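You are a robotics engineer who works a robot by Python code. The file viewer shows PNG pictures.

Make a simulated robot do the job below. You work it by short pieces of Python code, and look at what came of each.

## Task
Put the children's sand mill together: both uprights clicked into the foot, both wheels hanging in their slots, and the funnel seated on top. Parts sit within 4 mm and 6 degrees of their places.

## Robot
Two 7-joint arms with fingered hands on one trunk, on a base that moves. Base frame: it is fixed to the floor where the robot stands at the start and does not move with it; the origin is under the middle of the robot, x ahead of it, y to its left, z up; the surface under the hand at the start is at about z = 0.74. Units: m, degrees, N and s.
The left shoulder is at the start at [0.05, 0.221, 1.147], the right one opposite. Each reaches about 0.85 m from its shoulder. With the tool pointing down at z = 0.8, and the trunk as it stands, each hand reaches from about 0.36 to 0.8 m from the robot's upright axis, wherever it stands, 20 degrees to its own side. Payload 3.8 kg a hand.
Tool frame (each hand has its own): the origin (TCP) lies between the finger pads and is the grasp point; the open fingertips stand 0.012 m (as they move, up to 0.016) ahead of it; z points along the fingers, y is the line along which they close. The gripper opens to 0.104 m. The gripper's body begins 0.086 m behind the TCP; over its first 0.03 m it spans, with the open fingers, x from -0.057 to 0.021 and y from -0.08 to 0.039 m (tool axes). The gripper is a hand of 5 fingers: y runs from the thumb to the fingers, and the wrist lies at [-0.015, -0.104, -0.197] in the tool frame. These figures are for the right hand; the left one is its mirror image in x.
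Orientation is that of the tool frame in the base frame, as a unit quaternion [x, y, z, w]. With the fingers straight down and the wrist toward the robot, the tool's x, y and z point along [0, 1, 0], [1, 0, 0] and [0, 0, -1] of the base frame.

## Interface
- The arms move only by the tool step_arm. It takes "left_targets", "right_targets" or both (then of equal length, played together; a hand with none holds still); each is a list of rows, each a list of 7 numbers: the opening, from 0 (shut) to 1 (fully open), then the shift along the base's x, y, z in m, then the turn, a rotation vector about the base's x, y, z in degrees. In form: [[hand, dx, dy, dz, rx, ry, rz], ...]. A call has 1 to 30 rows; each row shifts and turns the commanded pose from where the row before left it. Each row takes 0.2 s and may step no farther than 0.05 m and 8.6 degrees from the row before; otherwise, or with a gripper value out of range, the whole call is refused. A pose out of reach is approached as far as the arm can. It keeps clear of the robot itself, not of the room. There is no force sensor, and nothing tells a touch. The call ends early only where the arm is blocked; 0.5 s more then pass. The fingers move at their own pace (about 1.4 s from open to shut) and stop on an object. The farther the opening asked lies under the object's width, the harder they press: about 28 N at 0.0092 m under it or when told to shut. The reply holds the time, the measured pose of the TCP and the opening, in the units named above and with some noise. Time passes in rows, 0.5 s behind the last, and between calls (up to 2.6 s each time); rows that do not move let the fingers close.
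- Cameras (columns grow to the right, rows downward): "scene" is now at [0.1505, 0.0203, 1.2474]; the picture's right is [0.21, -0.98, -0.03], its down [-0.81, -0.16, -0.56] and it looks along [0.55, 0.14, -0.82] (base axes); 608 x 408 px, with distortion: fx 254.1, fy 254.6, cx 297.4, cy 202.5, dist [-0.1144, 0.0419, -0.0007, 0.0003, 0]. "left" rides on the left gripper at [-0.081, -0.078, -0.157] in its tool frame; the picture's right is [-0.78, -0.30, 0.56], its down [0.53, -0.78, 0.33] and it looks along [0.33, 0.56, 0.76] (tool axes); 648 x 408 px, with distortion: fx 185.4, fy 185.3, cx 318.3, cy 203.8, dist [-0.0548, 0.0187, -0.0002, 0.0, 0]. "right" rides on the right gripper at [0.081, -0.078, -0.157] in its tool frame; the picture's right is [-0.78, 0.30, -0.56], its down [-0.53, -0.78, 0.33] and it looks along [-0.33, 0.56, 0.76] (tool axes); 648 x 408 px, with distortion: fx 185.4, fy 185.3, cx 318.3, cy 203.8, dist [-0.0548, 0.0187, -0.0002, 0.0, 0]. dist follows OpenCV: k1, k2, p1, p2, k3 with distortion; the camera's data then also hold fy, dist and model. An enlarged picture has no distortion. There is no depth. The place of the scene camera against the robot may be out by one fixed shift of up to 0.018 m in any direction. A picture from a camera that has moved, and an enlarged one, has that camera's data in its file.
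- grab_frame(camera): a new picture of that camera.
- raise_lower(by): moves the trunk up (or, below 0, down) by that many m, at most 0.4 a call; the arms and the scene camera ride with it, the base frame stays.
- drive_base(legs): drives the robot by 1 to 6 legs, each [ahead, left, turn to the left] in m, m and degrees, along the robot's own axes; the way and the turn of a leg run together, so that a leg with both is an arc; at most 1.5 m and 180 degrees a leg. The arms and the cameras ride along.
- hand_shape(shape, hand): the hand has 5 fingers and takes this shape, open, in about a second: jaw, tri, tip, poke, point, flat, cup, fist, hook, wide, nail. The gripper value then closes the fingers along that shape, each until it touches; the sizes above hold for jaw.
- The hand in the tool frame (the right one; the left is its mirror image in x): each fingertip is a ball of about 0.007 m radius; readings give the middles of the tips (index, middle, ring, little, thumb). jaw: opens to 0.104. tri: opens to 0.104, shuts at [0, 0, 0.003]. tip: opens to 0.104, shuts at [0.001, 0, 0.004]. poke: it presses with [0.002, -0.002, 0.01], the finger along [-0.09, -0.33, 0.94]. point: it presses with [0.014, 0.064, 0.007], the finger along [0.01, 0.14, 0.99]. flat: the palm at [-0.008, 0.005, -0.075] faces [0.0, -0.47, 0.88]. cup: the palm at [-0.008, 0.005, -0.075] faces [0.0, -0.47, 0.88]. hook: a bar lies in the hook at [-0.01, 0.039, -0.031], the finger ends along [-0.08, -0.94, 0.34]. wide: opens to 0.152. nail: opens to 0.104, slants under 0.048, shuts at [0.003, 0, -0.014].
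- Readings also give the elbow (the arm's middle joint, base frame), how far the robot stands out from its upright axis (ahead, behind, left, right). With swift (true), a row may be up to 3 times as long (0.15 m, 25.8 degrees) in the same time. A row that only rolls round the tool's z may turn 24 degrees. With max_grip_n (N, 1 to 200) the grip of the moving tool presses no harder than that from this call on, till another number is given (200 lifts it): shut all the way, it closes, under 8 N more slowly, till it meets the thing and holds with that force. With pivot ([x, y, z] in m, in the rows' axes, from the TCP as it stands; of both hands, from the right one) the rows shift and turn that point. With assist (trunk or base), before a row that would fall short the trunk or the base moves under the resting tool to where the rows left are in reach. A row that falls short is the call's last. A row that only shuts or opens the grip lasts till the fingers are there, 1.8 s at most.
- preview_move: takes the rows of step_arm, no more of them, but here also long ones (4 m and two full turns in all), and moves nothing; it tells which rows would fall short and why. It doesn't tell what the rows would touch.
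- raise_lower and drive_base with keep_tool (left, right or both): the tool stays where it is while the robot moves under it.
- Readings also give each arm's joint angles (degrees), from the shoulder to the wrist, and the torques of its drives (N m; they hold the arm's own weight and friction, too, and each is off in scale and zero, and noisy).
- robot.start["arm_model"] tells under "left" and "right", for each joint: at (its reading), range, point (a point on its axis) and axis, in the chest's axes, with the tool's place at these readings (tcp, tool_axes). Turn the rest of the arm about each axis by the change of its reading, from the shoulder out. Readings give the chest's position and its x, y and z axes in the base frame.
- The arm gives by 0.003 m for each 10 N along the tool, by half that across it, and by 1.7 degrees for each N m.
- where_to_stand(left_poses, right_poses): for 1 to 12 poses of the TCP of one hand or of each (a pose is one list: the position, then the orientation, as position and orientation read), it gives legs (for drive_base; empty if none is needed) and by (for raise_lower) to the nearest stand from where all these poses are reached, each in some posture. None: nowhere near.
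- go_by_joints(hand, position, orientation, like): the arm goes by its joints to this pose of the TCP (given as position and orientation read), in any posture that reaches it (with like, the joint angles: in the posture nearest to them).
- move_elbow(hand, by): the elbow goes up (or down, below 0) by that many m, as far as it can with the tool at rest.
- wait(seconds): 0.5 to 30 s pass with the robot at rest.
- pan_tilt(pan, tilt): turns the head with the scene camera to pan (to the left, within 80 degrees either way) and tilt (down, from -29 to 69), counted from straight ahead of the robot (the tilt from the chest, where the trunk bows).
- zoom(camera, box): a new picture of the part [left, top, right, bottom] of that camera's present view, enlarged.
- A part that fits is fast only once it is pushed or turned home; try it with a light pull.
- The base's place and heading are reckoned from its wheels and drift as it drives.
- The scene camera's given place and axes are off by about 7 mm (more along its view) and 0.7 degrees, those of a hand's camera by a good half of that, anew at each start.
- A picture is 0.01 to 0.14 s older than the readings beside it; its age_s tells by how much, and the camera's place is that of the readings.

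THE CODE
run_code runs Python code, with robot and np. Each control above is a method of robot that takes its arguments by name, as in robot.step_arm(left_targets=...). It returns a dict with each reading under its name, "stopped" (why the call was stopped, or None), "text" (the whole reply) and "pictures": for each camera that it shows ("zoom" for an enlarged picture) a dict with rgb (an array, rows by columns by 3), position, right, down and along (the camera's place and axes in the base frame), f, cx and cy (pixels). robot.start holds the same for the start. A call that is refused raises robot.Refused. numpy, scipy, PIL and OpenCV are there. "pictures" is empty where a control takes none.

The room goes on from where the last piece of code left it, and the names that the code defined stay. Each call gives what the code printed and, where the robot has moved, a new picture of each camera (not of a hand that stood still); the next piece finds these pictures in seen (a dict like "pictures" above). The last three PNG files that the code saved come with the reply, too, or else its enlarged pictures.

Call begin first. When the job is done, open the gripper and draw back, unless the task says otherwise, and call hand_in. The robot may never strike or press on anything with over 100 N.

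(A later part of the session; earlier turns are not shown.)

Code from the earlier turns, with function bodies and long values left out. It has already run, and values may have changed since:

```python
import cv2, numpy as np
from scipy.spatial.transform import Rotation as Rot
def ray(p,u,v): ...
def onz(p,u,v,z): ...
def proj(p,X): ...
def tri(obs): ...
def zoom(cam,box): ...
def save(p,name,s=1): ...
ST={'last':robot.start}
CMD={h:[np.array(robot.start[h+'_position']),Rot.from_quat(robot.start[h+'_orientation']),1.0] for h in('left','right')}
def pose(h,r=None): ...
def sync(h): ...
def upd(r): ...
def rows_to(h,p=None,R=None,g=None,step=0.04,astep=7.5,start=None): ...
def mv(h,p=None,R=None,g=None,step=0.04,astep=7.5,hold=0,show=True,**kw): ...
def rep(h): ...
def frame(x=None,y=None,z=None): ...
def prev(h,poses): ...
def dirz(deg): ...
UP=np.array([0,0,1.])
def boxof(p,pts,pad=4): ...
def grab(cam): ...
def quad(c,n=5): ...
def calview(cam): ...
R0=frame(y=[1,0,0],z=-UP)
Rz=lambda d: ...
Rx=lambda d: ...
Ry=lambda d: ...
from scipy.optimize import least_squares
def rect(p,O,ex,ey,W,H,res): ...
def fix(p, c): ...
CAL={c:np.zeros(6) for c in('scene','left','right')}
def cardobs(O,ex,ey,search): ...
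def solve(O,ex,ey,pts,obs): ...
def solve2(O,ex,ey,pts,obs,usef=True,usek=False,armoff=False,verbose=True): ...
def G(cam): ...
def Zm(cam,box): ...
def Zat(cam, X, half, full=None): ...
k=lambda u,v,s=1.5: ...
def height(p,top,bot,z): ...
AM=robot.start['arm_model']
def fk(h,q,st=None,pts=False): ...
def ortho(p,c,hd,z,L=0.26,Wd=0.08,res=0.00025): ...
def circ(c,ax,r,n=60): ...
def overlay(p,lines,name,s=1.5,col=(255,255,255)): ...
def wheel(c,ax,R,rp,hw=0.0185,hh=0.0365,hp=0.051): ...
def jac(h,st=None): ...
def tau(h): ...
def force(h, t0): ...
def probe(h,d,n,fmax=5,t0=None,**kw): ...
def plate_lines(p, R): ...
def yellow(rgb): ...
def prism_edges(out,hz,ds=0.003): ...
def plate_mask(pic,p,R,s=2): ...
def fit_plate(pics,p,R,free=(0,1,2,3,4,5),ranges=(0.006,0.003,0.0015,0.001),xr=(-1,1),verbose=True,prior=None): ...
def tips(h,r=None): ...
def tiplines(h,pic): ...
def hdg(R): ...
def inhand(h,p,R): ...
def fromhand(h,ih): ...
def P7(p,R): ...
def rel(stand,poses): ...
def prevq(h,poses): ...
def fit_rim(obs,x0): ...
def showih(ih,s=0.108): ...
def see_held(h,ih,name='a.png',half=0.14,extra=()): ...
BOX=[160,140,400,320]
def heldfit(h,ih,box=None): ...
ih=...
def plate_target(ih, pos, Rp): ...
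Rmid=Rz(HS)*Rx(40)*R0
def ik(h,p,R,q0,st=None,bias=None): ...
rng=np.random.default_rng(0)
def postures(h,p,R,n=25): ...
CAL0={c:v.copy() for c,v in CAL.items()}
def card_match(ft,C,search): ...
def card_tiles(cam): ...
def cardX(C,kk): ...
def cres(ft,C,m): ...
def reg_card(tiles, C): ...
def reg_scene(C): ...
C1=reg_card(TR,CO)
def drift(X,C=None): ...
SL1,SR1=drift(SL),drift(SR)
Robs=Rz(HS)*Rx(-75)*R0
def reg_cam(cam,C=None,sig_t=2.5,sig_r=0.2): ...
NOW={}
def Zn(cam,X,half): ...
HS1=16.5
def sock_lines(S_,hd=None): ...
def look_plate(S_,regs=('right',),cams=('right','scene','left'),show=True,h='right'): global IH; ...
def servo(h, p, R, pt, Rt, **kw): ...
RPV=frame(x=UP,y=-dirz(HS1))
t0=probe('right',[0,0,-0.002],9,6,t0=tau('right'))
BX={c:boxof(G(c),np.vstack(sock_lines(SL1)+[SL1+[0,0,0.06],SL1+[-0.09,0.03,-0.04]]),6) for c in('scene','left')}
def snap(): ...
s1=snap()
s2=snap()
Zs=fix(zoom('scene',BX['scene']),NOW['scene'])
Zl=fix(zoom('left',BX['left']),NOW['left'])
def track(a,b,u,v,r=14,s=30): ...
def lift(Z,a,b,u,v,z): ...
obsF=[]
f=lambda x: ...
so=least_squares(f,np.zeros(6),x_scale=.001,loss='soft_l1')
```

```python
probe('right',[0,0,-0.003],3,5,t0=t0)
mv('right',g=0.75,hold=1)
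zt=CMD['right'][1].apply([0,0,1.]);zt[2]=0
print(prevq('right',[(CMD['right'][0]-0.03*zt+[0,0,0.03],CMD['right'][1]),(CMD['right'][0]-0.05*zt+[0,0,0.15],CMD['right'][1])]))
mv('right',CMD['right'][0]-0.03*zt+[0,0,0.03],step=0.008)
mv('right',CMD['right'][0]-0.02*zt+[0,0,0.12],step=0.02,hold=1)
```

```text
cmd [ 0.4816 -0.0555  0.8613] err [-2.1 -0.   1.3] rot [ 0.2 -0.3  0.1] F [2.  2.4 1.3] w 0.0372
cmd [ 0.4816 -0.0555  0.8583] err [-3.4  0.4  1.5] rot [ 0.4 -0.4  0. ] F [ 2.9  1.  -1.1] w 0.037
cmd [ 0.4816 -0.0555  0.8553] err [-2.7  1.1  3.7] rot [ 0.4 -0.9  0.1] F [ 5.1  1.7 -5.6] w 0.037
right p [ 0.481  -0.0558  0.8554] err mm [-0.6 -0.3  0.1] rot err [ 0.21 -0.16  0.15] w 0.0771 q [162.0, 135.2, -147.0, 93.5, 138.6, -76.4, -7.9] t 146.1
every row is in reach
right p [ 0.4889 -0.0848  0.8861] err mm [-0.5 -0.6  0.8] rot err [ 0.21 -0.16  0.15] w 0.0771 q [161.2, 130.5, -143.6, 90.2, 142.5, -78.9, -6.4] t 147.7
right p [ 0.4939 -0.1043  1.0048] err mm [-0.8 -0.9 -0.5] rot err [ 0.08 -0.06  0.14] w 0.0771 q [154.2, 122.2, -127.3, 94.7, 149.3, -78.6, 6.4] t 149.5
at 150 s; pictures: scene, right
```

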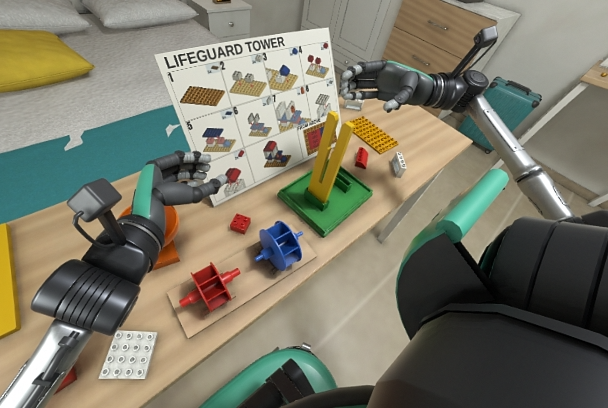

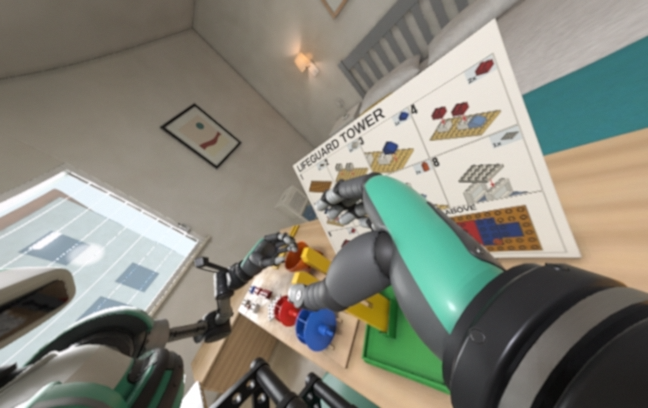

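```python
pU1=np.array([0.475,-0.046,0.756])
def segdist(a,b,c,d,n=25):
    A=np.linspace(a,b,n);B=np.linspace(c,d,n);return np.min(np.linalg.norm(A[:,None]-B[None],axis=2))
def armclear(h,q,obst,st=None):
    P=fk(h,q,st,True)[2];return min(min(segdist(P[i],P[j],*o) for o in obst) for i,j in((1,3),(3,5)))
OB1=[(pU1+s*0.025*dirz(HS1),pU1+s*0.025*dirz(HS1)+[0,0,0.22]) for s in(1,-1)]
q=[72.7,19.5,-74.8,88.6,26.6,-78.9,70.0];print(fk('right',q,None,True)[2],armclear('right',q,OB1))
def postures(h,p,R,n=25,obst=None,sgn=-1):
    rg=np.array(AM[h]['range']);out=[]
    for i in range(n):
        q0=rng.uniform(rg[:,0],rg[:,1]);q0[5]=sgn*abs(q0[5])
        q,e=ik(h,np.array(p),R,q0)
        if e<0.5 and q[5]*sgn>0: out.append((q,fk(h,q,None,True)[2][3]))
    out.sort(key=lambda a:a[1][2])
    for q,el in out: print(np.round(q),np.round(el,2),'margin',np.min(np.minimum(q-rg[:,0],rg[:,1]-q)).round(),'clear',None if obst is None else armclear(h,q,obst).round(3))
for pos,hd in(([0.613,0.352,0.75],98.6),([0.50,0.46,0.75],115),([0.45,0.44,0.75],100)):
    print(pos,hd);postures('right',pos,frame(x=dirz(hd),z=-UP),20,OB1)
```

```text
[[0.1331 0.0924 1.0807]
 [0.147  0.0247 1.0807]
 [0.2229 0.0105 1.0394]
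 [0.4065 0.0062 0.945 ]
 [0.4571 0.1025 0.9366]
 [0.5104 0.3186 0.9487]
 [0.5437 0.3238 0.9053]] 0.07420477926042833
[0.613, 0.352, 0.75] 98.6
[ 40.  -8. -29.  88. -13. -84.  32.] [0.29 0.11 0.84] margin 15.0 clear 0.231
[ 35. -18. -20.  88. -24. -80.  22.] [0.25 0.15 0.84] margin 5.0 clear 0.277
[ 33. -23. -15.  88. -28. -78.  18.] [0.24 0.17 0.84] margin 0.0 clear 0.296
[ 33. -23. -15.  88. -28. -78.  18.] [0.24 0.17 0.84] margin 0.0 clear 0.296
[ 50.   6. -45.  88.   3. -85.  48.] [0.34 0.05 0.86] margin 29.0 clear 0.155
[ 79.  20. -83.  88.  33. -76.  75.] [0.42 0.01 0.97] margin 39.0 clear 0.068
[ 90.  20. -96.  88.  41. -71.  82.] [0.43 0.01 1.01] margin 43.0 clear 0.075
[ 91.  20. -98.  88.  42. -70.  83.] [0.43 0.01 1.02] margin 43.0 clear 0.079
[  97.   19. -105.   88.   46.  -67.   87.] [0.44 0.02 1.04] margin 42.0 clear 0.098
[ 115.   10. -128.   88.   61.  -52.   99.] [0.44 0.06 1.13] margin 19.0 clear 0.185
[0.5, 0.46, 0.75] 115
[ 33. -16. -41.  90. -16. -84.  28.] [0.24 0.15 0.83] margin 7.0 clear 0.288
[ 27. -23. -36.  90. -24. -81.  21.] [0.21 0.17 0.83] margin 0.0 clear 0.311
[ 27. -23. -36.  90. -24. -81.  21.] [0.21 0.17 0.83] margin 0.0 clear 0.311
[ 27. -23. -36.  90. -24. -81.  21.] [0.21 0.17 0.83] margin 0.0 clear 0.311
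[ 44.  -6. -53.  90.  -2. -86.  42.] [0.3  0.11 0.84] margin 17.0 clear 0.223
[ 46.  -4. -55.  90.   0. -86.  44.] [0.31 0.1  0.85] margin 19.0 clear 0.212
[ 48.  -4. -56.  90.   1. -86.  45.] [0.31 0.1  0.85] margin 19.0 clear 0.208
[ 80.   7. -89.  90.  32. -77.  75.] [0.41 0.07 0.97] margin 30.0 clear 0.132
[ 109.   -0. -118.   90.   54.  -59.   96.] [0.43 0.11 1.1 ] margin 23.0 clear 0.202
[0.45, 0.44, 0.75] 100
[ 26. -16. -49.  98. -28. -93.  44.] [0.21 0.14 0.82] margin 7.0 clear 0.305
[ 33. -11. -53.  98. -21. -96.  51.] [0.24 0.12 0.82] margin 12.0 clear 0.273
[ 19. -22. -44.  98. -37. -89.  37.] [0.17 0.16 0.82] margin 1.0 clear 0.321
[ 18. -23. -43.  98. -38. -88.  36.] [0.17 0.16 0.82] margin 0.0 clear 0.322
[ 18. -23. -43.  98. -38. -88.  36.] [0.17 0.16 0.82] margin 0.0 clear 0.322
[ 18. -23. -43.  98. -38. -88.  36.] [0.17 0.16 0.82] margin 0.0 clear 0.322
[ 41.  -5. -60.  98. -11. -99.  60.] [0.28 0.1  0.83] margin 16.0 clear 0.23
[ 44.  -4. -62.  98.  -8. -99.  62.] [0.3  0.1  0.84] margin 16.0 clear 0.219
[ 44.  -3. -62.  98.  -7. -99.  63.] [0.3  0.1  0.84] margin 16.0 clear 0.217
[ 63.   3. -78.  98.  13. -98.  80.] [0.37 0.08 0.9 ] margin 17.0 clear 0.159
[ 70.   5. -84.  98.  21. -96.  87.] [0.39 0.08 0.92] margin 19.0 clear 0.148
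[ 78.   5. -91.  98.  28. -93.  93.] [0.41 0.08 0.96] margin 22.0 clear 0.143
at 150 s; pictures: none, as the robot has not moved
```

```python
upd(robot.pan_tilt(pan=12.1,tilt=47.7));CALS={(-40,42):CAL['scene'].copy()};CAL['scene']=CAL0['scene'].copy();NOW={}
Z=Zat('scene',[0.54,0.55,0.745],0.16)
pA_,RA_=fit_plate([Z],[0.432,0.53,0.744],Rz(9.6),free=(0,1,5),ranges=(0.015,0.008,0.003,0.001));overlay(Z,plate_lines(pA_,RA_),'a.png')
gA=pA_+RA_.apply([0.100,0,0]);gA[2]=0;RA=frame(x=dirz(hdg(RA_)),z=-UP)*Rx(-1)
gA2=np.array([0.505,0.47,0])-0.004*dirz(115);RA2=frame(x=dirz(115),z=-UP)*Rx(-1)
pre=[([0.45,0.3,1.0],Robs),([0.5,0.5,0.98],Rz(-40)*R0),(gA+[0,0,0.88],RA)]
print(prevq('left',pre+[(gA+[0,0,0.75],RA),(gA+[0,0,0.78],RA),(gA2+[0,0,0.78],RA2),(gA2+[0,0,0.75],RA2)]))
```

```text
fit n [258] med mm 0.16 p [0.4298 0.5273 0.744 ] x [0.9855 0.1695 0.    ] y [-0.1695  0.9855  0.    ]
left hand would fall short: row 1 (row 1: joint 4 at its end (1 is at the shoulder); short by 0.022 m and 0.0 degrees; another posture of the arm reaches the last pose; with assist the robot looks for a place from which the rows are in reach)
at 151 s; pictures: scene, a.png
```

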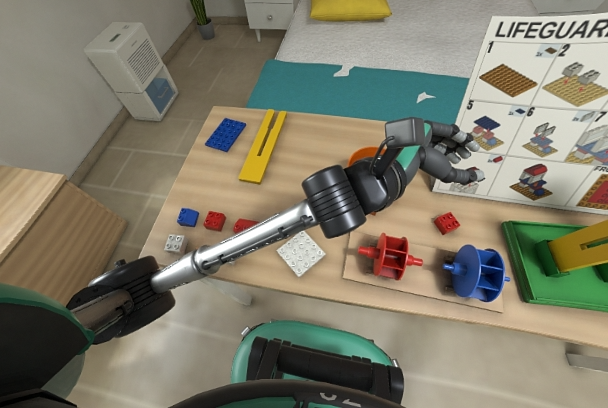

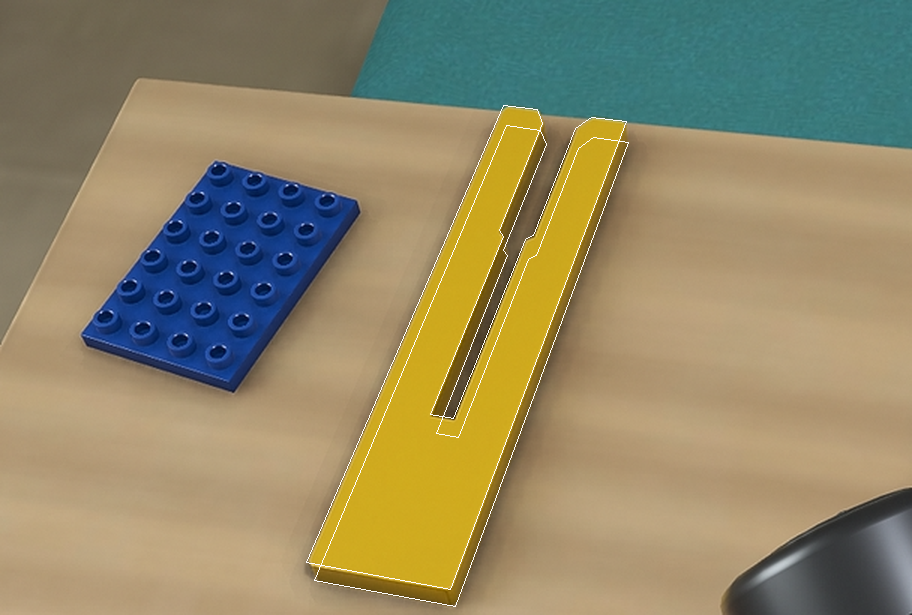

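```python
pre=[([0.50,0.22,0.98],Robs),([0.55,0.45,0.98],Rz(-35)*Rx(-20)*R0),(gA+[0,0,0.88],RA)]
t=prevq('left',pre+[(gA+[0,0,0.75],RA),(gA+[0,0,0.78],RA),(gA2+[0,0,0.78],RA2),(gA2+[0,0,0.75],RA2)]);print(t)
if 'every' in t:
    for p_,R_ in pre: mv('left',p_,R_,g=0.68)
    mv('left',gA+[0,0,0.785],step=0.025,hold=1)
    Z=Zat('left',gA+[0,0,0.745],0.14);pp,RR=fit_plate([Z],pA_,RA_,free=(0,1,5),ranges=(0.012,0.006,0.003,0.001));overlay(Z,plate_lines(pp,RR),'a.png')
    ph,Rh_=pose('left');print(Rh_.inv().apply(pp+RR.apply([0.1,0,0])-ph))
```

```text
every row is in reach
left p [0.5002 0.2191 0.9786] err mm [ 0.2 -0.9 -1.4] rot err [ 0.32  0.05 -0.1 ] w 0.0723 q [39.6, 27.5, -44.8, 132.6, 19.5, -50.5, 104.1] t 152.2
left p [0.5485 0.4485 0.9783] err mm [-1.5 -1.5 -1.7] rot err [-0.16  0.03 -0.19] w 0.0727 q [82.0, 43.9, -48.0, 91.8, 95.7, -80.8, 2.0] t 154.6
left p [0.5297 0.5433 0.8777] err mm [ 1.4 -1.  -2.3] rot err [-0.02 -0.15 -0.35] w 0.0727 q [73.2, 47.1, -47.0, 82.0, 101.7, -90.0, -63.2] t 156.3
left p [0.5281 0.5448 0.7852] err mm [-0.2  0.5  0.2] rot err [ 0.09 -0.14 -0.12] w 0.0727 q [65.4, 46.7, -50.1, 79.4, 99.3, -81.8, -70.5] t 157.6
fit n [134] med mm 0.12 p [0.4274 0.5277 0.744 ] x [0.9851 0.1718 0.    ] y [-0.1718  0.9851  0.    ]
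[-0.0022 -0.0011  0.0412]
at 158 s; pictures: scene, left, a.png
```

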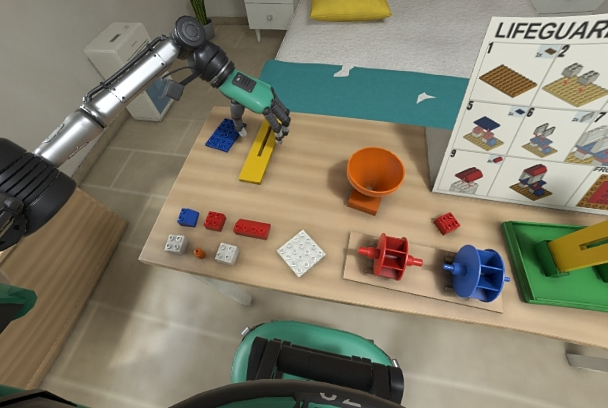

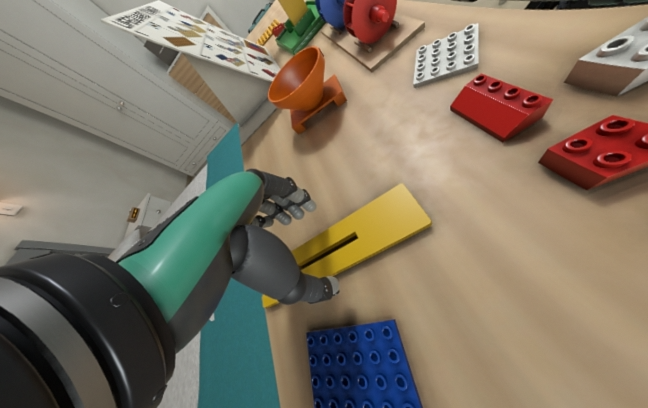

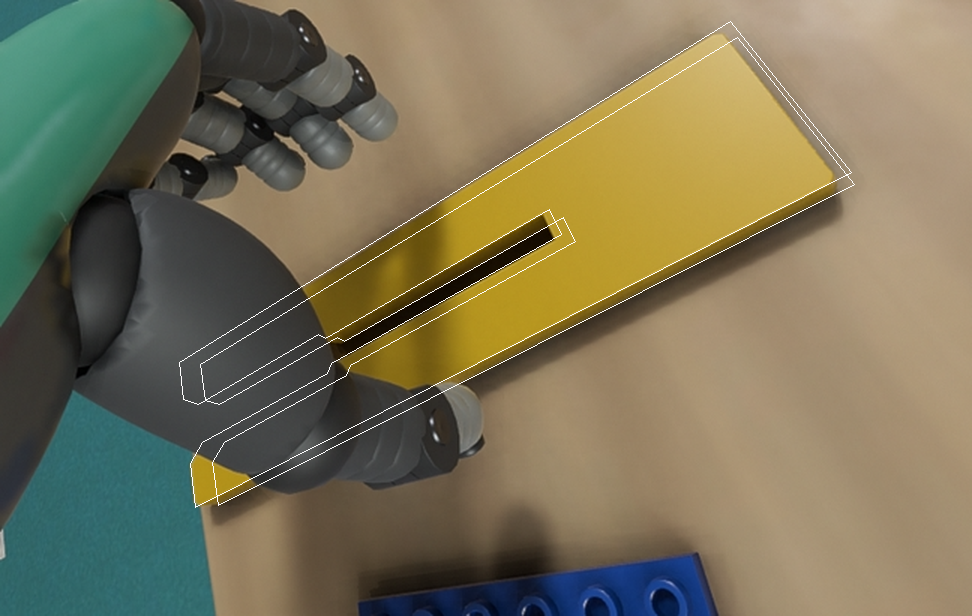

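```python
FU1=Zat('left',[0.505,0.29,0.775],0.085);save(FU1,'f.png',1.5)
mv('left',gA+[0,0,0.755],step=0.01,hold=1)
t0=probe('left',[0,0,-0.0015],7,2.5)
mv('left',CMD['left'][0]+[0,0,0.0018])
zA=CMD['left'][0][2]
mv('left',g=0.5,hold=1);r=mv('left',g=0,hold=3);print(r['left_fingertips'])
r=mv('left',gA+[0,0,0.777],step=0.005,hold=2);print(r['left_fingertips'])
Z=Zat('left',gA+[0,0,0.765],0.14);Z2=Zat('scene',gA+[0,0,0.765],0.15)
pp,RR=fit_plate([Z,Z2],pA_+[0,0,0.025],RA_,ranges=(0.012,0.006,0.003,0.001));overlay(Z,plate_lines(pp,RR),'a.png');overlay(Z2,plate_lines(pp,RR),'b.png')
```

```text
left p [0.527  0.5436 0.7537] err mm [-1.3 -0.7 -1.3] rot err [ 0.08 -0.02 -0.12] w 0.0727 q [62.9, 45.5, -50.6, 77.3, 98.2, -79.6, -73.1] t 158.6
cmd [0.5283 0.5443 0.7535] err [-0.4 -0.1 -1. ] rot [ 0.1 -0.  -0.1] F [0. 0. 0.] w 0.0727
cmd [0.5283 0.5443 0.752 ] err [ 0.2 -1.  -0.2] rot [ 0.1 -0.  -0.1] F [ 0.3 -0.3 -0.3] w 0.0728
cmd [0.5283 0.5443 0.7505] err [ 0.3 -1.1  1.2] rot [ 0.2 -0.  -0.1] F [ 1.2 -0.2 -2.8] w 0.0729
left p [0.5287 0.5431 0.7513] err mm [ 0.4 -1.2 -1. ] rot err [ 0.2  -0.01 -0.12] w 0.0691 q [62.9, 45.2, -50.7, 76.7, 97.9, -79.5, -73.4] t 160.6
left p [0.529  0.5429 0.752 ] err mm [ 0.7 -1.4 -0.3] rot err [ 0.08 -0.02 -0.12] w 0.0534 q [62.9, 45.1, -50.6, 76.6, 98.0, -79.5, -73.4] t 162.1
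left p [0.5287 0.5433 0.7516] err mm [ 0.4 -1.  -0.7] rot err [ 0.09 -0.14 -0.12] w 0.0392 q [62.9, 45.1, -50.6, 76.7, 98.0, -79.4, -73.4] t 163.6
[[-0.0059, 0.0291, 0.0033], [0.0104, 0.0296, 0.0043], [0.0283, 0.0282, 0.0004], [0.043, 0.0254, -0.0119], [-0.001, -0.0301, 0.0034]]
left p [0.5287 0.5433 0.7776] err mm [ 0.4 -1.   0.6] rot err [ 0.08 -0.02 -0.12] w 0.0386 q [64.4, 46.0, -49.6, 78.7, 98.5, -81.5, -71.0] t 165.1
[[-0.0065, 0.0284, 0.0038], [0.0104, 0.0296, 0.0043], [0.027, 0.0261, 0.0002], [0.043, 0.0254, -0.0119], [-0.0004, -0.0294, 0.0031]]
fit n [128, 146] med mm 0.19 p [0.4298 0.5246 0.7777] x [ 0.9806  0.1715 -0.0951] y [-0.1724  0.985  -0.0016]
at 165 s; pictures: scene, left, f.png, a.png, b.png
```

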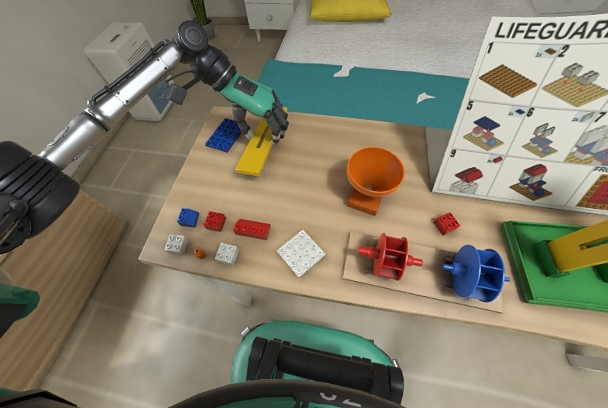

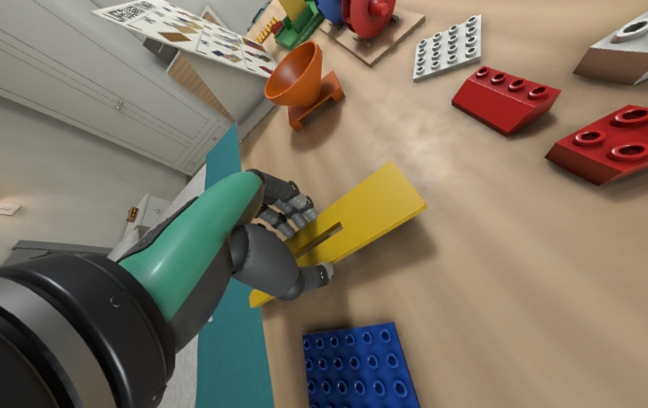

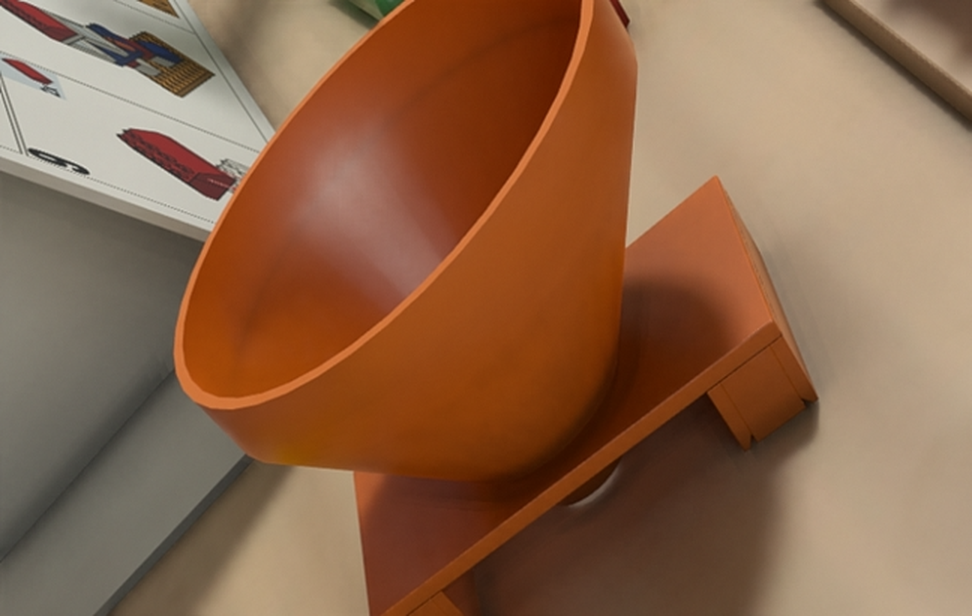

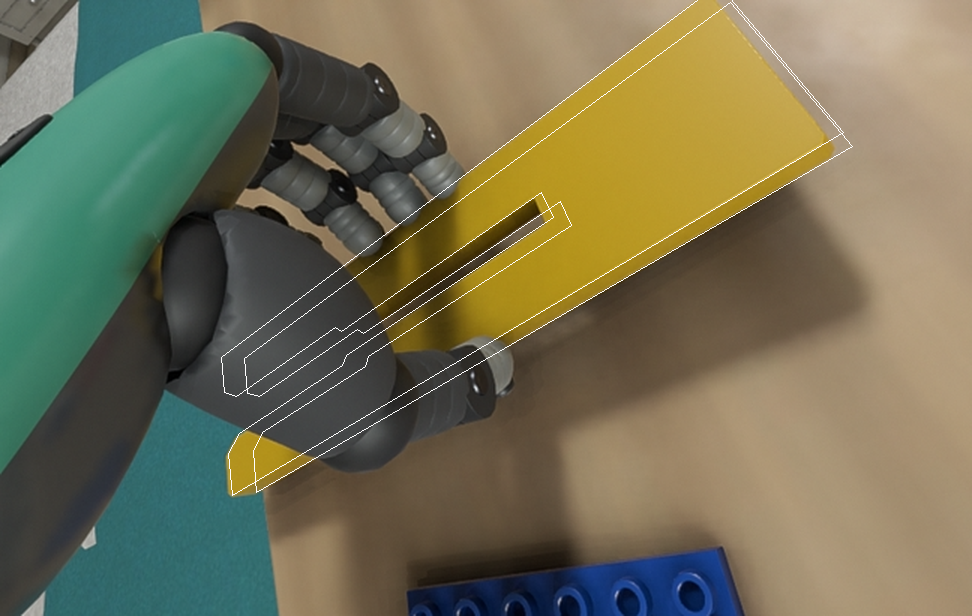

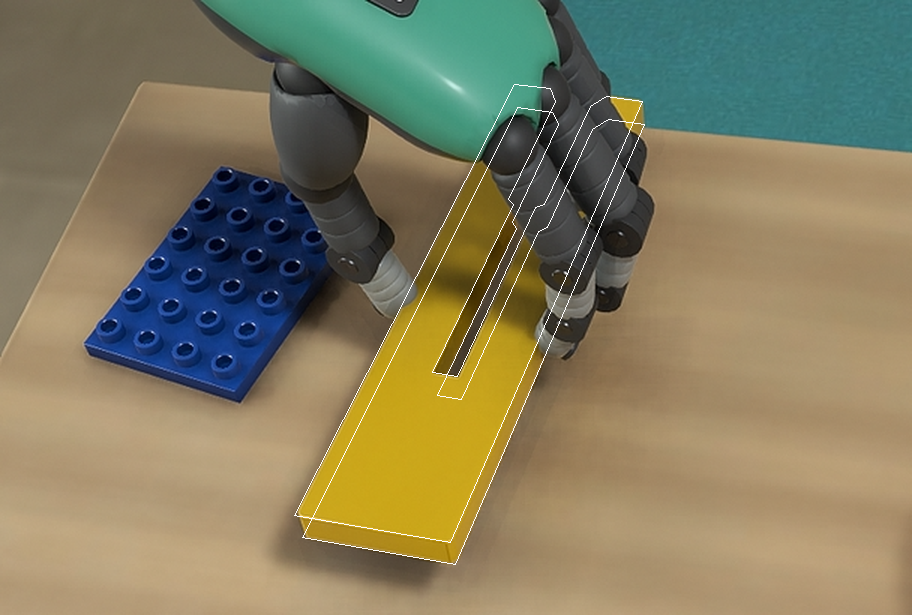

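```python
mv('left',gA+[0,0,0.787],step=0.005)
gA2=np.array([0.505,0.478,0])
mv('left',gA2+[0,0,0.787],RA2,step=0.01,astep=4.5,hold=1)
mv('left',gA2+[0,0,0.756],step=0.005,hold=1)
t0=probe('left',[0,0,-0.0015],4,2.5)
mv('left',g=0.68,hold=1)
mv('left',gA2+[0,0,0.80],step=0.015)
mv('left',gA2+[0,0.03,0.92],step=0.03)
mv('left',[0.42,0.72,0.98],Rz(0)*Rx(-30)*R0,hold=1)
Z=Zat('scene',gA2+[0,0,0.745],0.16)
pA_,RA_=fit_plate([Z],gA2+[0,0,0.744]-0.1*dirz(115),Rz(115),free=(0,1,5),ranges=(0.015,0.008,0.003,0.001));overlay(Z,plate_lines(pA_,RA_),'a.png')
```

```text
left p [0.5294 0.5423 0.7867] err mm [ 1.1 -2.  -0.3] rot err [ 0.08 -0.02 -0.12] w 0.0386 q [65.2, 46.1, -49.3, 79.1, 98.6, -82.3, -70.2] t 166.0
left p [0.5031 0.4769 0.7859] err mm [-1.9 -1.1 -1.1] rot err [ 0.17  0.12 -0.09] w 0.0381 q [53.2, 44.8, -54.2, 121.5, 23.1, -91.9, 70.2] t 171.4
left p [0.5024 0.4751 0.7595] err mm [-2.6 -2.9  3.5] rot err [ 0.59 -0.28  0.01] w 0.0351 q [51.4, 45.0, -56.8, 119.6, 19.9, -88.3, 71.7] t 173.5
cmd [0.505  0.478  0.7545] err [-0.7 -1.1  3.7] rot [ 0.4 -0.6 -0.2] F [0. 0. 0.] w 0.034
cmd [0.505 0.478 0.753] err [-0.7 -1.1  5.2] rot [ 0.5 -0.6 -0.2] F [ 1.6  0.  -3. ] w 0.034
left p [0.5046 0.4764 0.754 ] err mm [-0.4 -1.6  1. ] rot err [ 0.26  0.06 -0.25] w 0.069 q [51.1, 44.9, -56.9, 119.0, 20.0, -87.6, 71.7] t 176.1
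left p [0.5037 0.4761 0.8012] err mm [-1.3 -1.9  1.2] rot err [ 0.26  0.06 -0.25] w 0.0689 q [54.5, 44.7, -53.2, 122.3, 24.7, -93.7, 69.5] t 177.4
left p [0.5032 0.5069 0.9193] err mm [-1.8 -1.1 -0.7] rot err [ 0.26  0.06 -0.25] w 0.0689 q [65.5, 46.5, -42.6, 124.2, 39.6, -104.7, 62.6] t 178.8
left p [0.4208 0.7163 0.9804] err mm [ 0.8 -3.7  0.4] rot err [ 0.08 -0.39  0.1 ] w 0.0689 q [47.2, 100.7, -31.5, 97.4, 134.2, -59.9, -8.8] t 180.8
fit n [205] med mm 0.21 p [0.5531 0.3876 0.744 ] x [-0.4456  0.8952  0.    ] y [-0.8952 -0.4456  0.    ]
at 181 s; pictures: scene, left, a.png
```

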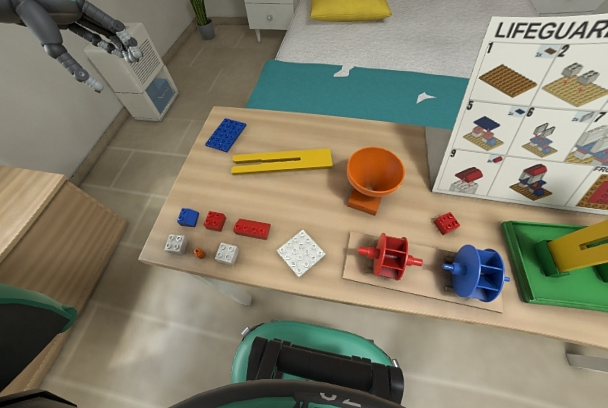

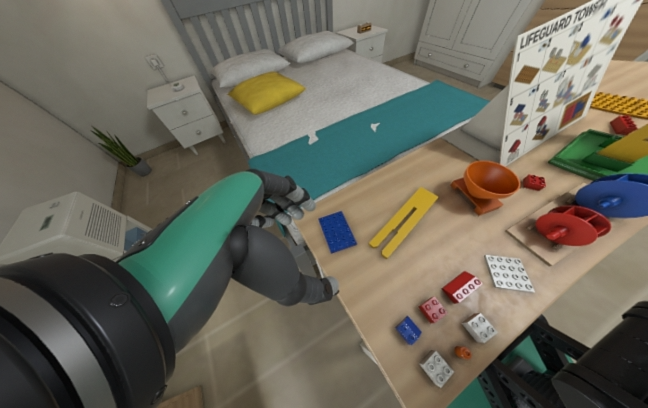

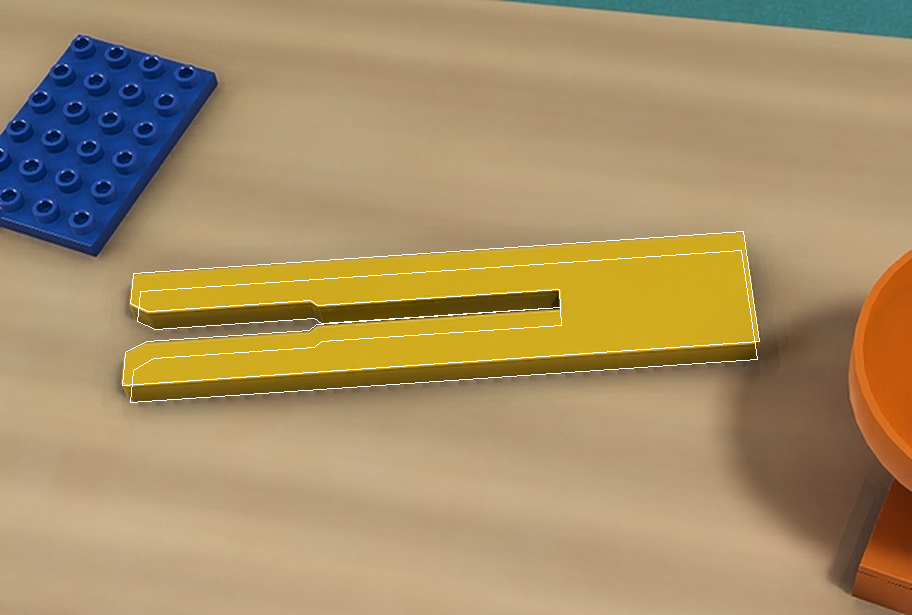

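```python
def card_dist(P):
    C=C1;n=np.cross(C[1],C[2]);d=P-C[0];a=np.clip(d@C[1],0,0.43);b=np.clip(d@C[2],0,0.31)
    return np.min(np.linalg.norm(d-a[:,None]*C[1]-b[:,None]*C[2],axis=1))
def clearance(h,q,obst):
    p,R,P=fk(h,q,None,True);pts=np.vstack([np.linspace(P[1],P[3],10),np.linspace(P[3],P[5],14)])
    return armclear(h,q,obst).round(3),round(card_dist(pts),3),round(pts[:,2].min(),3)
def safe_mv(h,p,R=None,g=None,obst=None,lim=0.095,step=0.03,astep=6,chunk=3):
    obst=obst or OB1;rows,new=rows_to(h,p,R,g,step,astep);p0,R0_,g0=CMD[h];n=len(rows);rv=(new[1]*R0_.inv()).as_rotvec()
    for i in range(0,n,chunk):
        f=min(n,i+chunk)/n;pp=p0+f*(new[0]-p0);RR=Rot.from_rotvec(f*rv)*R0_
        q,e=ik(h,pp,RR,np.array(ST['last'][h+'_joint angles'],float));c=clearance(h,q,obst)
        if c[0]<lim or c[1]<0.08: print('would come too near',c,np.round(q));return False
        r=mv(h,pp,RR,g,step=step*1.01,astep=astep*1.01,show=False)
        q=r[h+'_joint angles'];print(np.round(pp,3),np.round(q),np.round(r[h+'_elbow'],2),clearance(h,q,obst))
        if r.get('stopped'): return False
    return True
gB=pA_+RA_.apply([0.108,0,0]);gB[2]=0;RB=frame(x=dirz(hdg(RA_)),z=-UP)*Rx(-1)
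W=[([0.49,-0.08,1.08],CMD['right'][1]),([0.50,0.12,1.08],Rmid),([0.52,0.35,1.02],RB),(gB+[0,0,0.92],RB)]
print(prevq('right',W+[(gB+[0,0,0.75],RB)]))
for p_,R_ in W:
    if not safe_mv('right',p_,R_,g=0.7): break
```

```text
every row is in reach
[ 0.49 -0.08  1.08] [ 153.  120. -118.  102.  150.  -75.   18.] [ 0.13 -0.25  0.98] (np.float64(0.261), np.float64(0.344), np.float64(0.977))
[ 0.494 -0.005  1.08 ] [ 150.  114. -113.  115.  137.  -67.   24.] [ 0.15 -0.26  1.  ] (np.float64(0.229), np.float64(0.358), np.float64(1.003))
[0.498 0.07  1.08 ] [ 145.  102. -107.  123.  123.  -61.   36.] [ 0.19 -0.26  1.05] (np.float64(0.217), np.float64(0.363), np.float64(1.049))
[0.5  0.12 1.08] [ 144.   91. -103.  127.  113.  -61.   48.] [ 0.23 -0.26  1.09] (np.float64(0.227), np.float64(0.369), np.float64(1.079))
[0.508 0.206 1.058] [ 149.   70. -110.  127.  100.  -57.   60.] [ 0.29 -0.21  1.16] (np.float64(0.236), np.float64(0.354), np.float64(1.077))
[0.515 0.292 1.035] [ 146.   44. -110.  119.   91.  -59.   69.] [ 0.35 -0.12  1.23] (np.float64(0.264), np.float64(0.333), np.float64(1.081))
[0.52 0.35 1.02] [ 145.   26. -110.  109.   90.  -63.   70.] [ 0.37 -0.03  1.26] (np.float64(0.272), np.float64(0.339), np.float64(1.08))
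[0.512 0.417 0.97 ] [ 139.   13. -111.  102.   85.  -60.   78.] [0.39 0.04 1.24] (np.float64(0.269), np.float64(0.331), np.float64(1.078))
[0.505 0.484 0.92 ] [ 132.   -1. -113.   90.   81.  -59.   82.] [0.4  0.11 1.21] (np.float64(0.273), np.float64(0.327), np.float64(1.08))
at 191 s; pictures: scene, right
```

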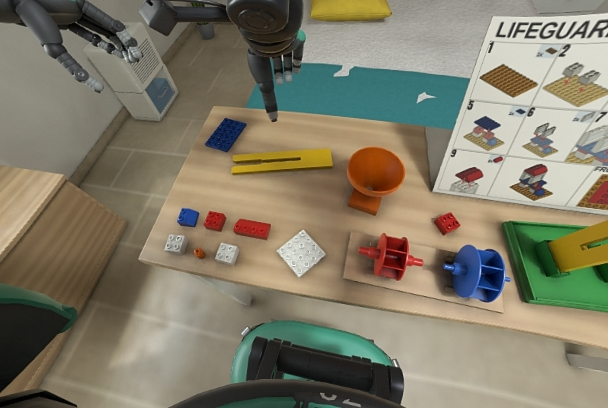

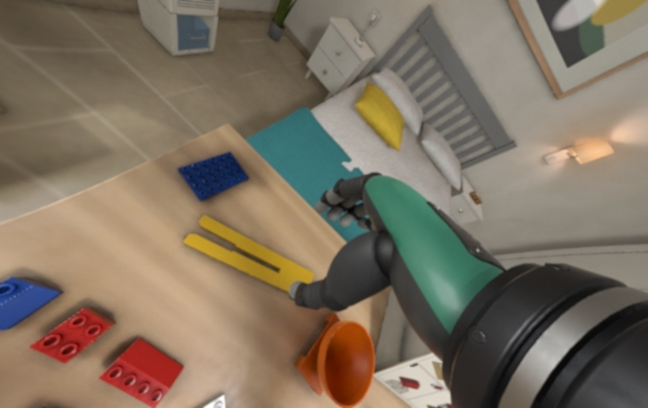

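```python
safe_mv('right',gB+[0,0,0.80])
mv('right',hold=1)
Zr=Zat('right',pA_+RA_.apply([0.12,0,0]),0.14)
pB,RBp=fit_plate([Zr],pA_,RA_,free=(0,1,5),ranges=(0.012,0.006,0.003,0.001));overlay(Zr,plate_lines(pB,RBp),'a.png')
gB=pB+RBp.apply([0.108,0,0]);gB[2]=0;RB=frame(x=dirz(hdg(RBp)),z=-UP)*Rx(-1)
mv('right',gB+[0,0,0.772],RB,g=0.66,step=0.012,hold=1)
Zr=Zat('right',pB+RBp.apply([0.13,0,0]),0.11);pp,RR=fit_plate([Zr],pB,RBp,free=(0,1,5))
if np.linalg.norm(pp-pB)<0.005:
    mv('right',gB+[0,0,0.756],step=0.008,hold=1)
    t0=probe('right',[0,0,-0.0015],8,3.5)
print(clearance('right',ST['last']['right_joint angles'],OB1))
```

```text
[0.505 0.484 0.83 ] [ 117.   -1. -113.   89.   64.  -60.   88.] [0.42 0.11 1.14] (np.float64(0.232), np.float64(0.279), np.float64(1.025))
[0.505 0.484 0.8  ] [ 113.   -1. -114.   88.   60.  -60.   90.] [0.42 0.12 1.13] (np.float64(0.221), np.float64(0.266), np.float64(0.997))
right p [0.5062 0.4834 0.8007] err mm [ 1.2 -0.9  0.7] rot err [-0.1   0.14  0.2 ] w 0.0714 q [112.8, -1.3, -113.8, 88.1, 59.9, -59.6, 89.6] t 193.4
fit n [121] med mm 0.1 p [0.5533 0.3884 0.744 ] x [-0.4448  0.8956  0.    ] y [-0.8956 -0.4448  0.    ]
right p [0.5055 0.4855 0.7708] err mm [ 0.2  0.4 -1.2] rot err [-0.1   0.14  0.35] w 0.0669 q [106.7, -1.5, -112.8, 86.1, 54.4, -60.6, 89.5] t 194.4
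fit n [125] med mm 0.08 p [0.5534 0.3875 0.744 ] x [-0.4457  0.8952  0.    ] y [-0.8952 -0.4457  0.    ]
right p [0.5059 0.4861 0.7557] err mm [ 0.6  1.  -0.3] rot err [-0.1   0.14  0.25] w 0.0669 q [102.5, -0.8, -111.2, 85.2, 50.5, -61.7, 88.6] t 195.3
cmd [0.5053 0.4851 0.7545] err [-0.5 -0.8 -0.3] rot [-0.1  0.1  0.2] F [0. 0. 0.] w 0.0669
cmd [0.5053 0.4851 0.753 ] err [-1.5  0.4  0.3] rot [-0.1  0.1  0.2] F [-0.1 -1.7  0.6] w 0.0669
cmd [0.5053 0.4851 0.7515] err [-0.5  0.4  0.5] rot [-0.1  0.1  0.2] F [-0.5 -0.6 -0.6] w 0.0669
cmd [0.5053 0.4851 0.75  ] err [-1.1 -0.5  2. ] rot [-0.1  0.1  0.2] F [-0.6  0.  -2.2] w 0.0668
cmd [0.5053 0.4851 0.7485] err [-0.1 -0.8  2.9] rot [-0.1  0.4  0.3] F [-1.7 -1.4 -4. ] w 0.0709
(np.float64(0.193), np.float64(0.241), np.float64(0.948))
at 198 s; pictures: scene, right, a.png
```

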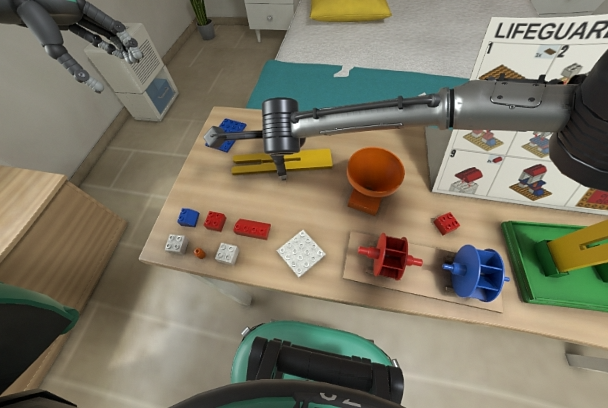

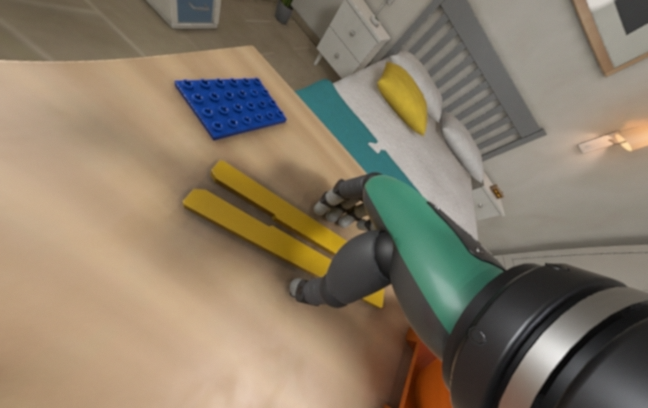

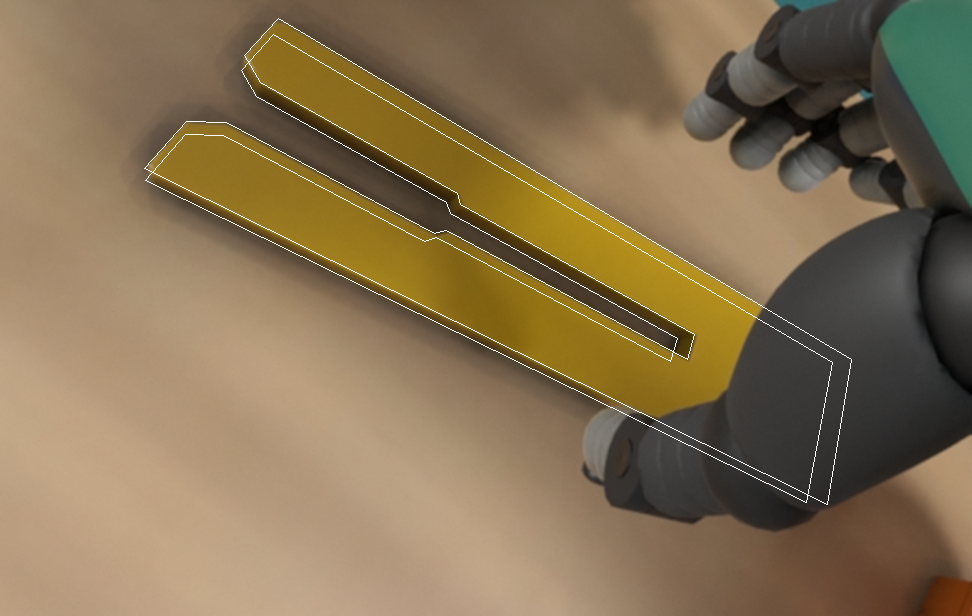

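```python
mv('right',gB+[0,0,0.7495])
r=mv('right',g=0.5,hold=1)
r=mv('right',g=0.0,hold=3);print(r['right_fingertips'])
r=mv('right',gB+[0,0,0.78],step=0.005,hold=2);print(r['right_fingertips'])
IH=see_held('right',ih,'b.png',extra=('scene',))
a0=zoom('right',BOX)['rgb'];upd(robot.wait(seconds=4));a1=zoom('right',BOX)['rgb'];upd(robot.wait(seconds=4));a2=zoom('right',BOX)['rgb']
IH=see_held('right',IH,'b.png',extra=('scene',));print(ST['last']['right_fingertips'])
save(np.dstack([a1[...,0],a2[...,0],a2[...,0]]),'a.png',1.5)
```

```text
right p [0.5043 0.4839 0.751 ] err mm [-1.  -1.2  1.5] rot err [-0.04  0.24  0.25] w 0.0664 q [102.0, -0.9, -111.3, 84.7, 50.3, -61.5, 88.5] t 198.7
right p [0.5024 0.4848 0.7525] err mm [-2.9 -0.3  3. ] rot err [-0.08  0.4   0.35] w 0.0476 q [102.0, -1.0, -111.2, 84.7, 50.4, -61.6, 88.4] t 199.6
right p [0.5057 0.4852 0.7511] err mm [0.4 0.1 1.6] rot err [-0.01  0.08  0.15] w 0.04 q [102.0, -1.0, -111.3, 84.7, 50.2, -61.6, 88.6] t 200.5
[[0.006, 0.0299, 0.0038], [-0.0116, 0.0304, 0.0035], [-0.0271, 0.031, 0.0003], [-0.0417, 0.0253, -0.0124], [-0.0004, -0.0281, 0.003]]
right p [0.5039 0.4846 0.7826] err mm [-1.4 -0.5  2.6] rot err [0.05 0.18 0.15] w 0.0392 q [104.4, 0.3, -108.5, 87.0, 52.5, -64.0, 86.8] t 202.4
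[[0.006, 0.0299, 0.0038], [-0.0113, 0.0298, 0.004], [-0.0283, 0.0291, -0.0003], [-0.0418, 0.0251, -0.0123], [-0.0004, -0.0281, 0.003]]
fit n [118, 165] med mm 0.22 p [0.5543 0.3882 0.7665] x [-0.4342  0.8991  0.0547] y [-0.9004 -0.435   0.0017]
in hand: origin [-108.8    1.7   15.9] grasp pt [-1.   3.3 10.2] rot [0.94 3.   0.8 ]
fit n [114, 162] med mm 0.24 p [0.5548 0.3885 0.7647] x [-0.4368  0.8974  0.0624] y [-0.8993 -0.4374 -0.0047]
in hand: origin [-108.7    2.3   17.6] grasp pt [-0.9  3.6 10.9] rot [0.63 3.54 0.64]
[[0.006, 0.0299, 0.0038], [-0.0113, 0.0301, 0.0041], [-0.0264, 0.0294, 0.0006], [-0.0418, 0.0251, -0.0123], [0.0012, -0.0296, 0.0036]]
at 210 s; pictures: scene, right, 0b.png, 1b.png, a.png
```

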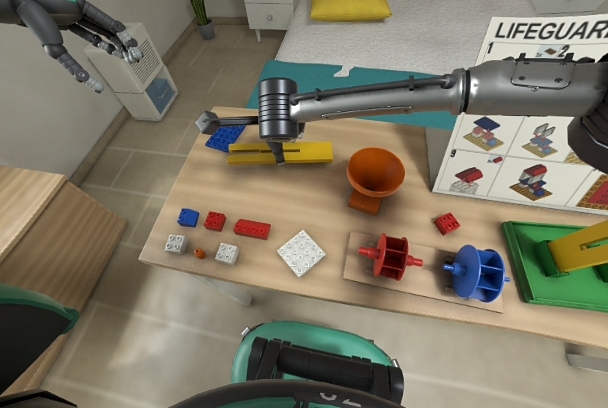

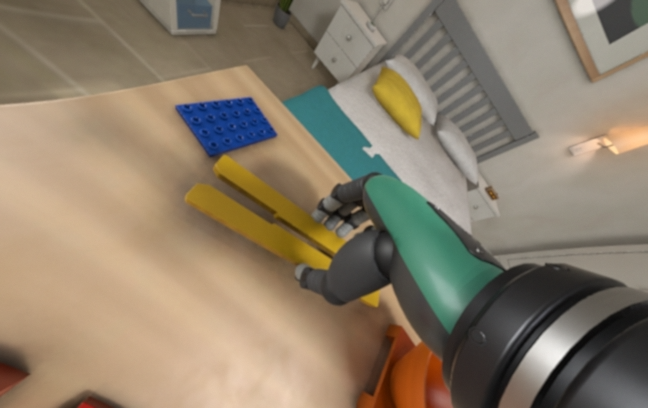

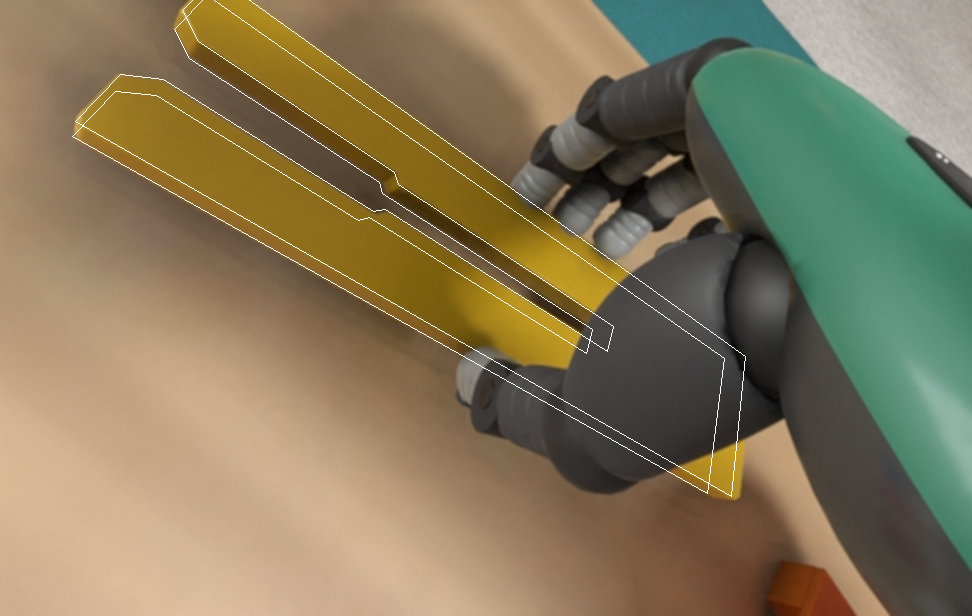

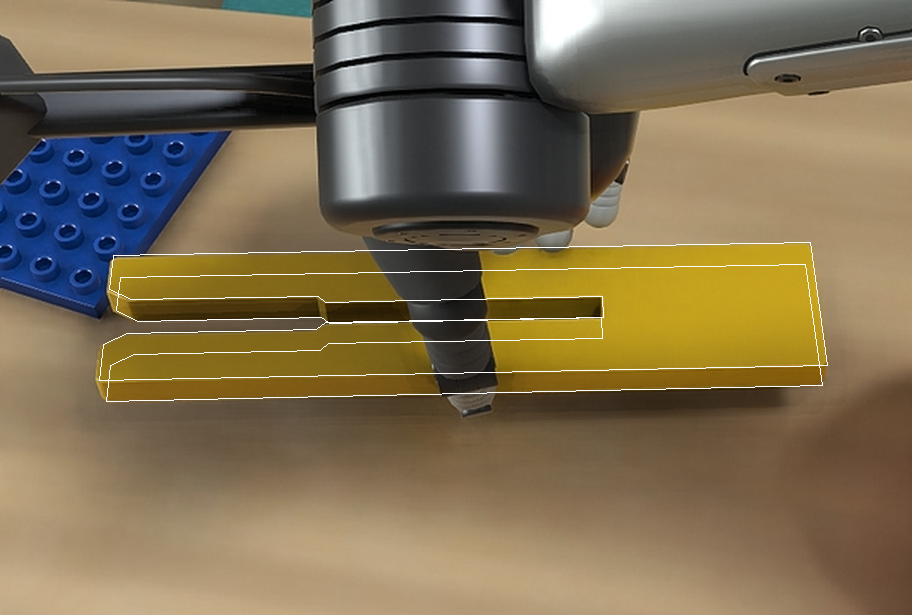

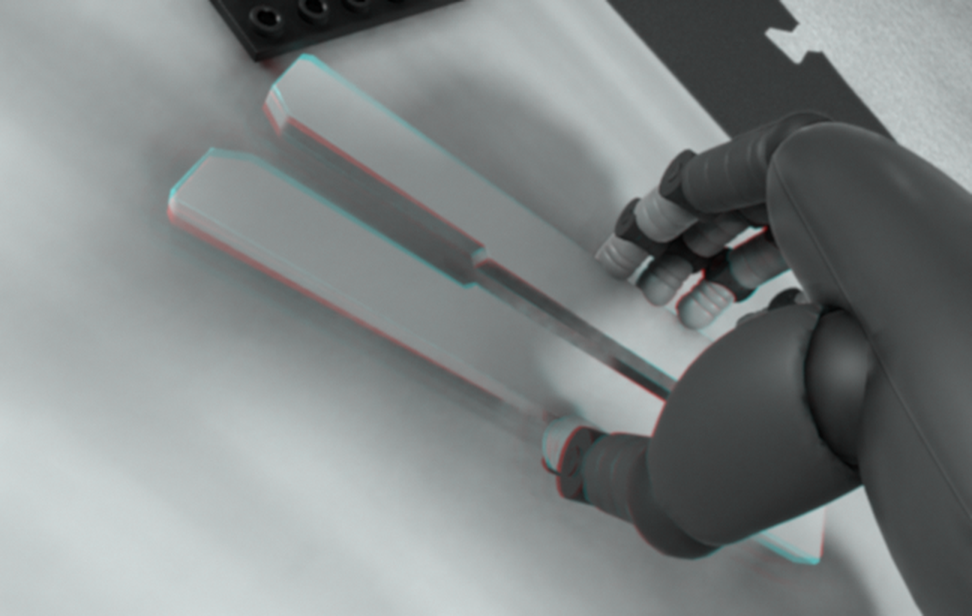

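```python
mv('right',gB+[0,0,0.86],step=0.01);mv('right',gB+[0,0,1.0],step=0.015)
print(ST['last']['right_elbow'])
for i in range(4):
    e=ST['last']['right_elbow'][2]
    if e<0.99: break
    r=upd(robot.move_elbow(hand='right',by=-min(0.09,e-0.97)));print(r['right_elbow'],r['right_joint angles'],clearance('right',r['right_joint angles'],OB1))
rep('right')
pT,RT=plate_target(IH,SR1+[0,0,0.03],RPV)
W=[([0.50,0.35,1.05],RB),([0.48,0.12,1.1],Rmid),([0.48,-0.07,1.13],Rz(HS1)*Rx(60)*R0),([pT[0],pT[1]-0.02,1.1],RT),(pT,RT),(pT-[0,0,0.06],RT)]
print(prevq('right',W))
```

```text
right p [0.5053 0.4855 0.8609] err mm [0.  0.4 0.9] rot err [-0.01  0.08  0.15] w 0.039 q [111.7, 2.3, -102.7, 89.8, 60.8, -68.5, 82.1] t 212.5
right p [0.5054 0.4869 0.9987] err mm [ 0.1  1.8 -1.3] rot err [-0.01  0.08  0.15] w 0.039 q [122.1, 2.8, -91.3, 85.8, 73.8, -77.6, 71.6] t 214.9
[0.4105, 0.0957, 1.1814]
[0.428, 0.1127, 1.0868] [102.1, -0.4, -70.4, 85.9, 52.3, -94.1, 63.3] (np.float64(0.2), np.float64(0.283), np.float64(1.08))
[0.398, 0.1572, 0.9996] [82.9, -11.5, -50.3, 85.9, 25.4, -106.9, 47.5] (np.float64(0.216), np.float64(0.258), np.float64(1.001))
[0.3685, 0.185, 0.9746] [74.9, -18.8, -42.1, 85.9, 11.2, -109.7, 38.1] (np.float64(0.244), np.float64(0.265), np.float64(0.973))
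right p [0.5054 0.4871 0.9985] err mm [ 0.1  2.  -1.5] rot err [0.05 0.18 0.25] w 0.039 q [74.9, -18.8, -42.1, 85.9, 11.2, -109.7, 38.1] t 218.2
every row is in reach
at 218 s; pictures: scene, right
```

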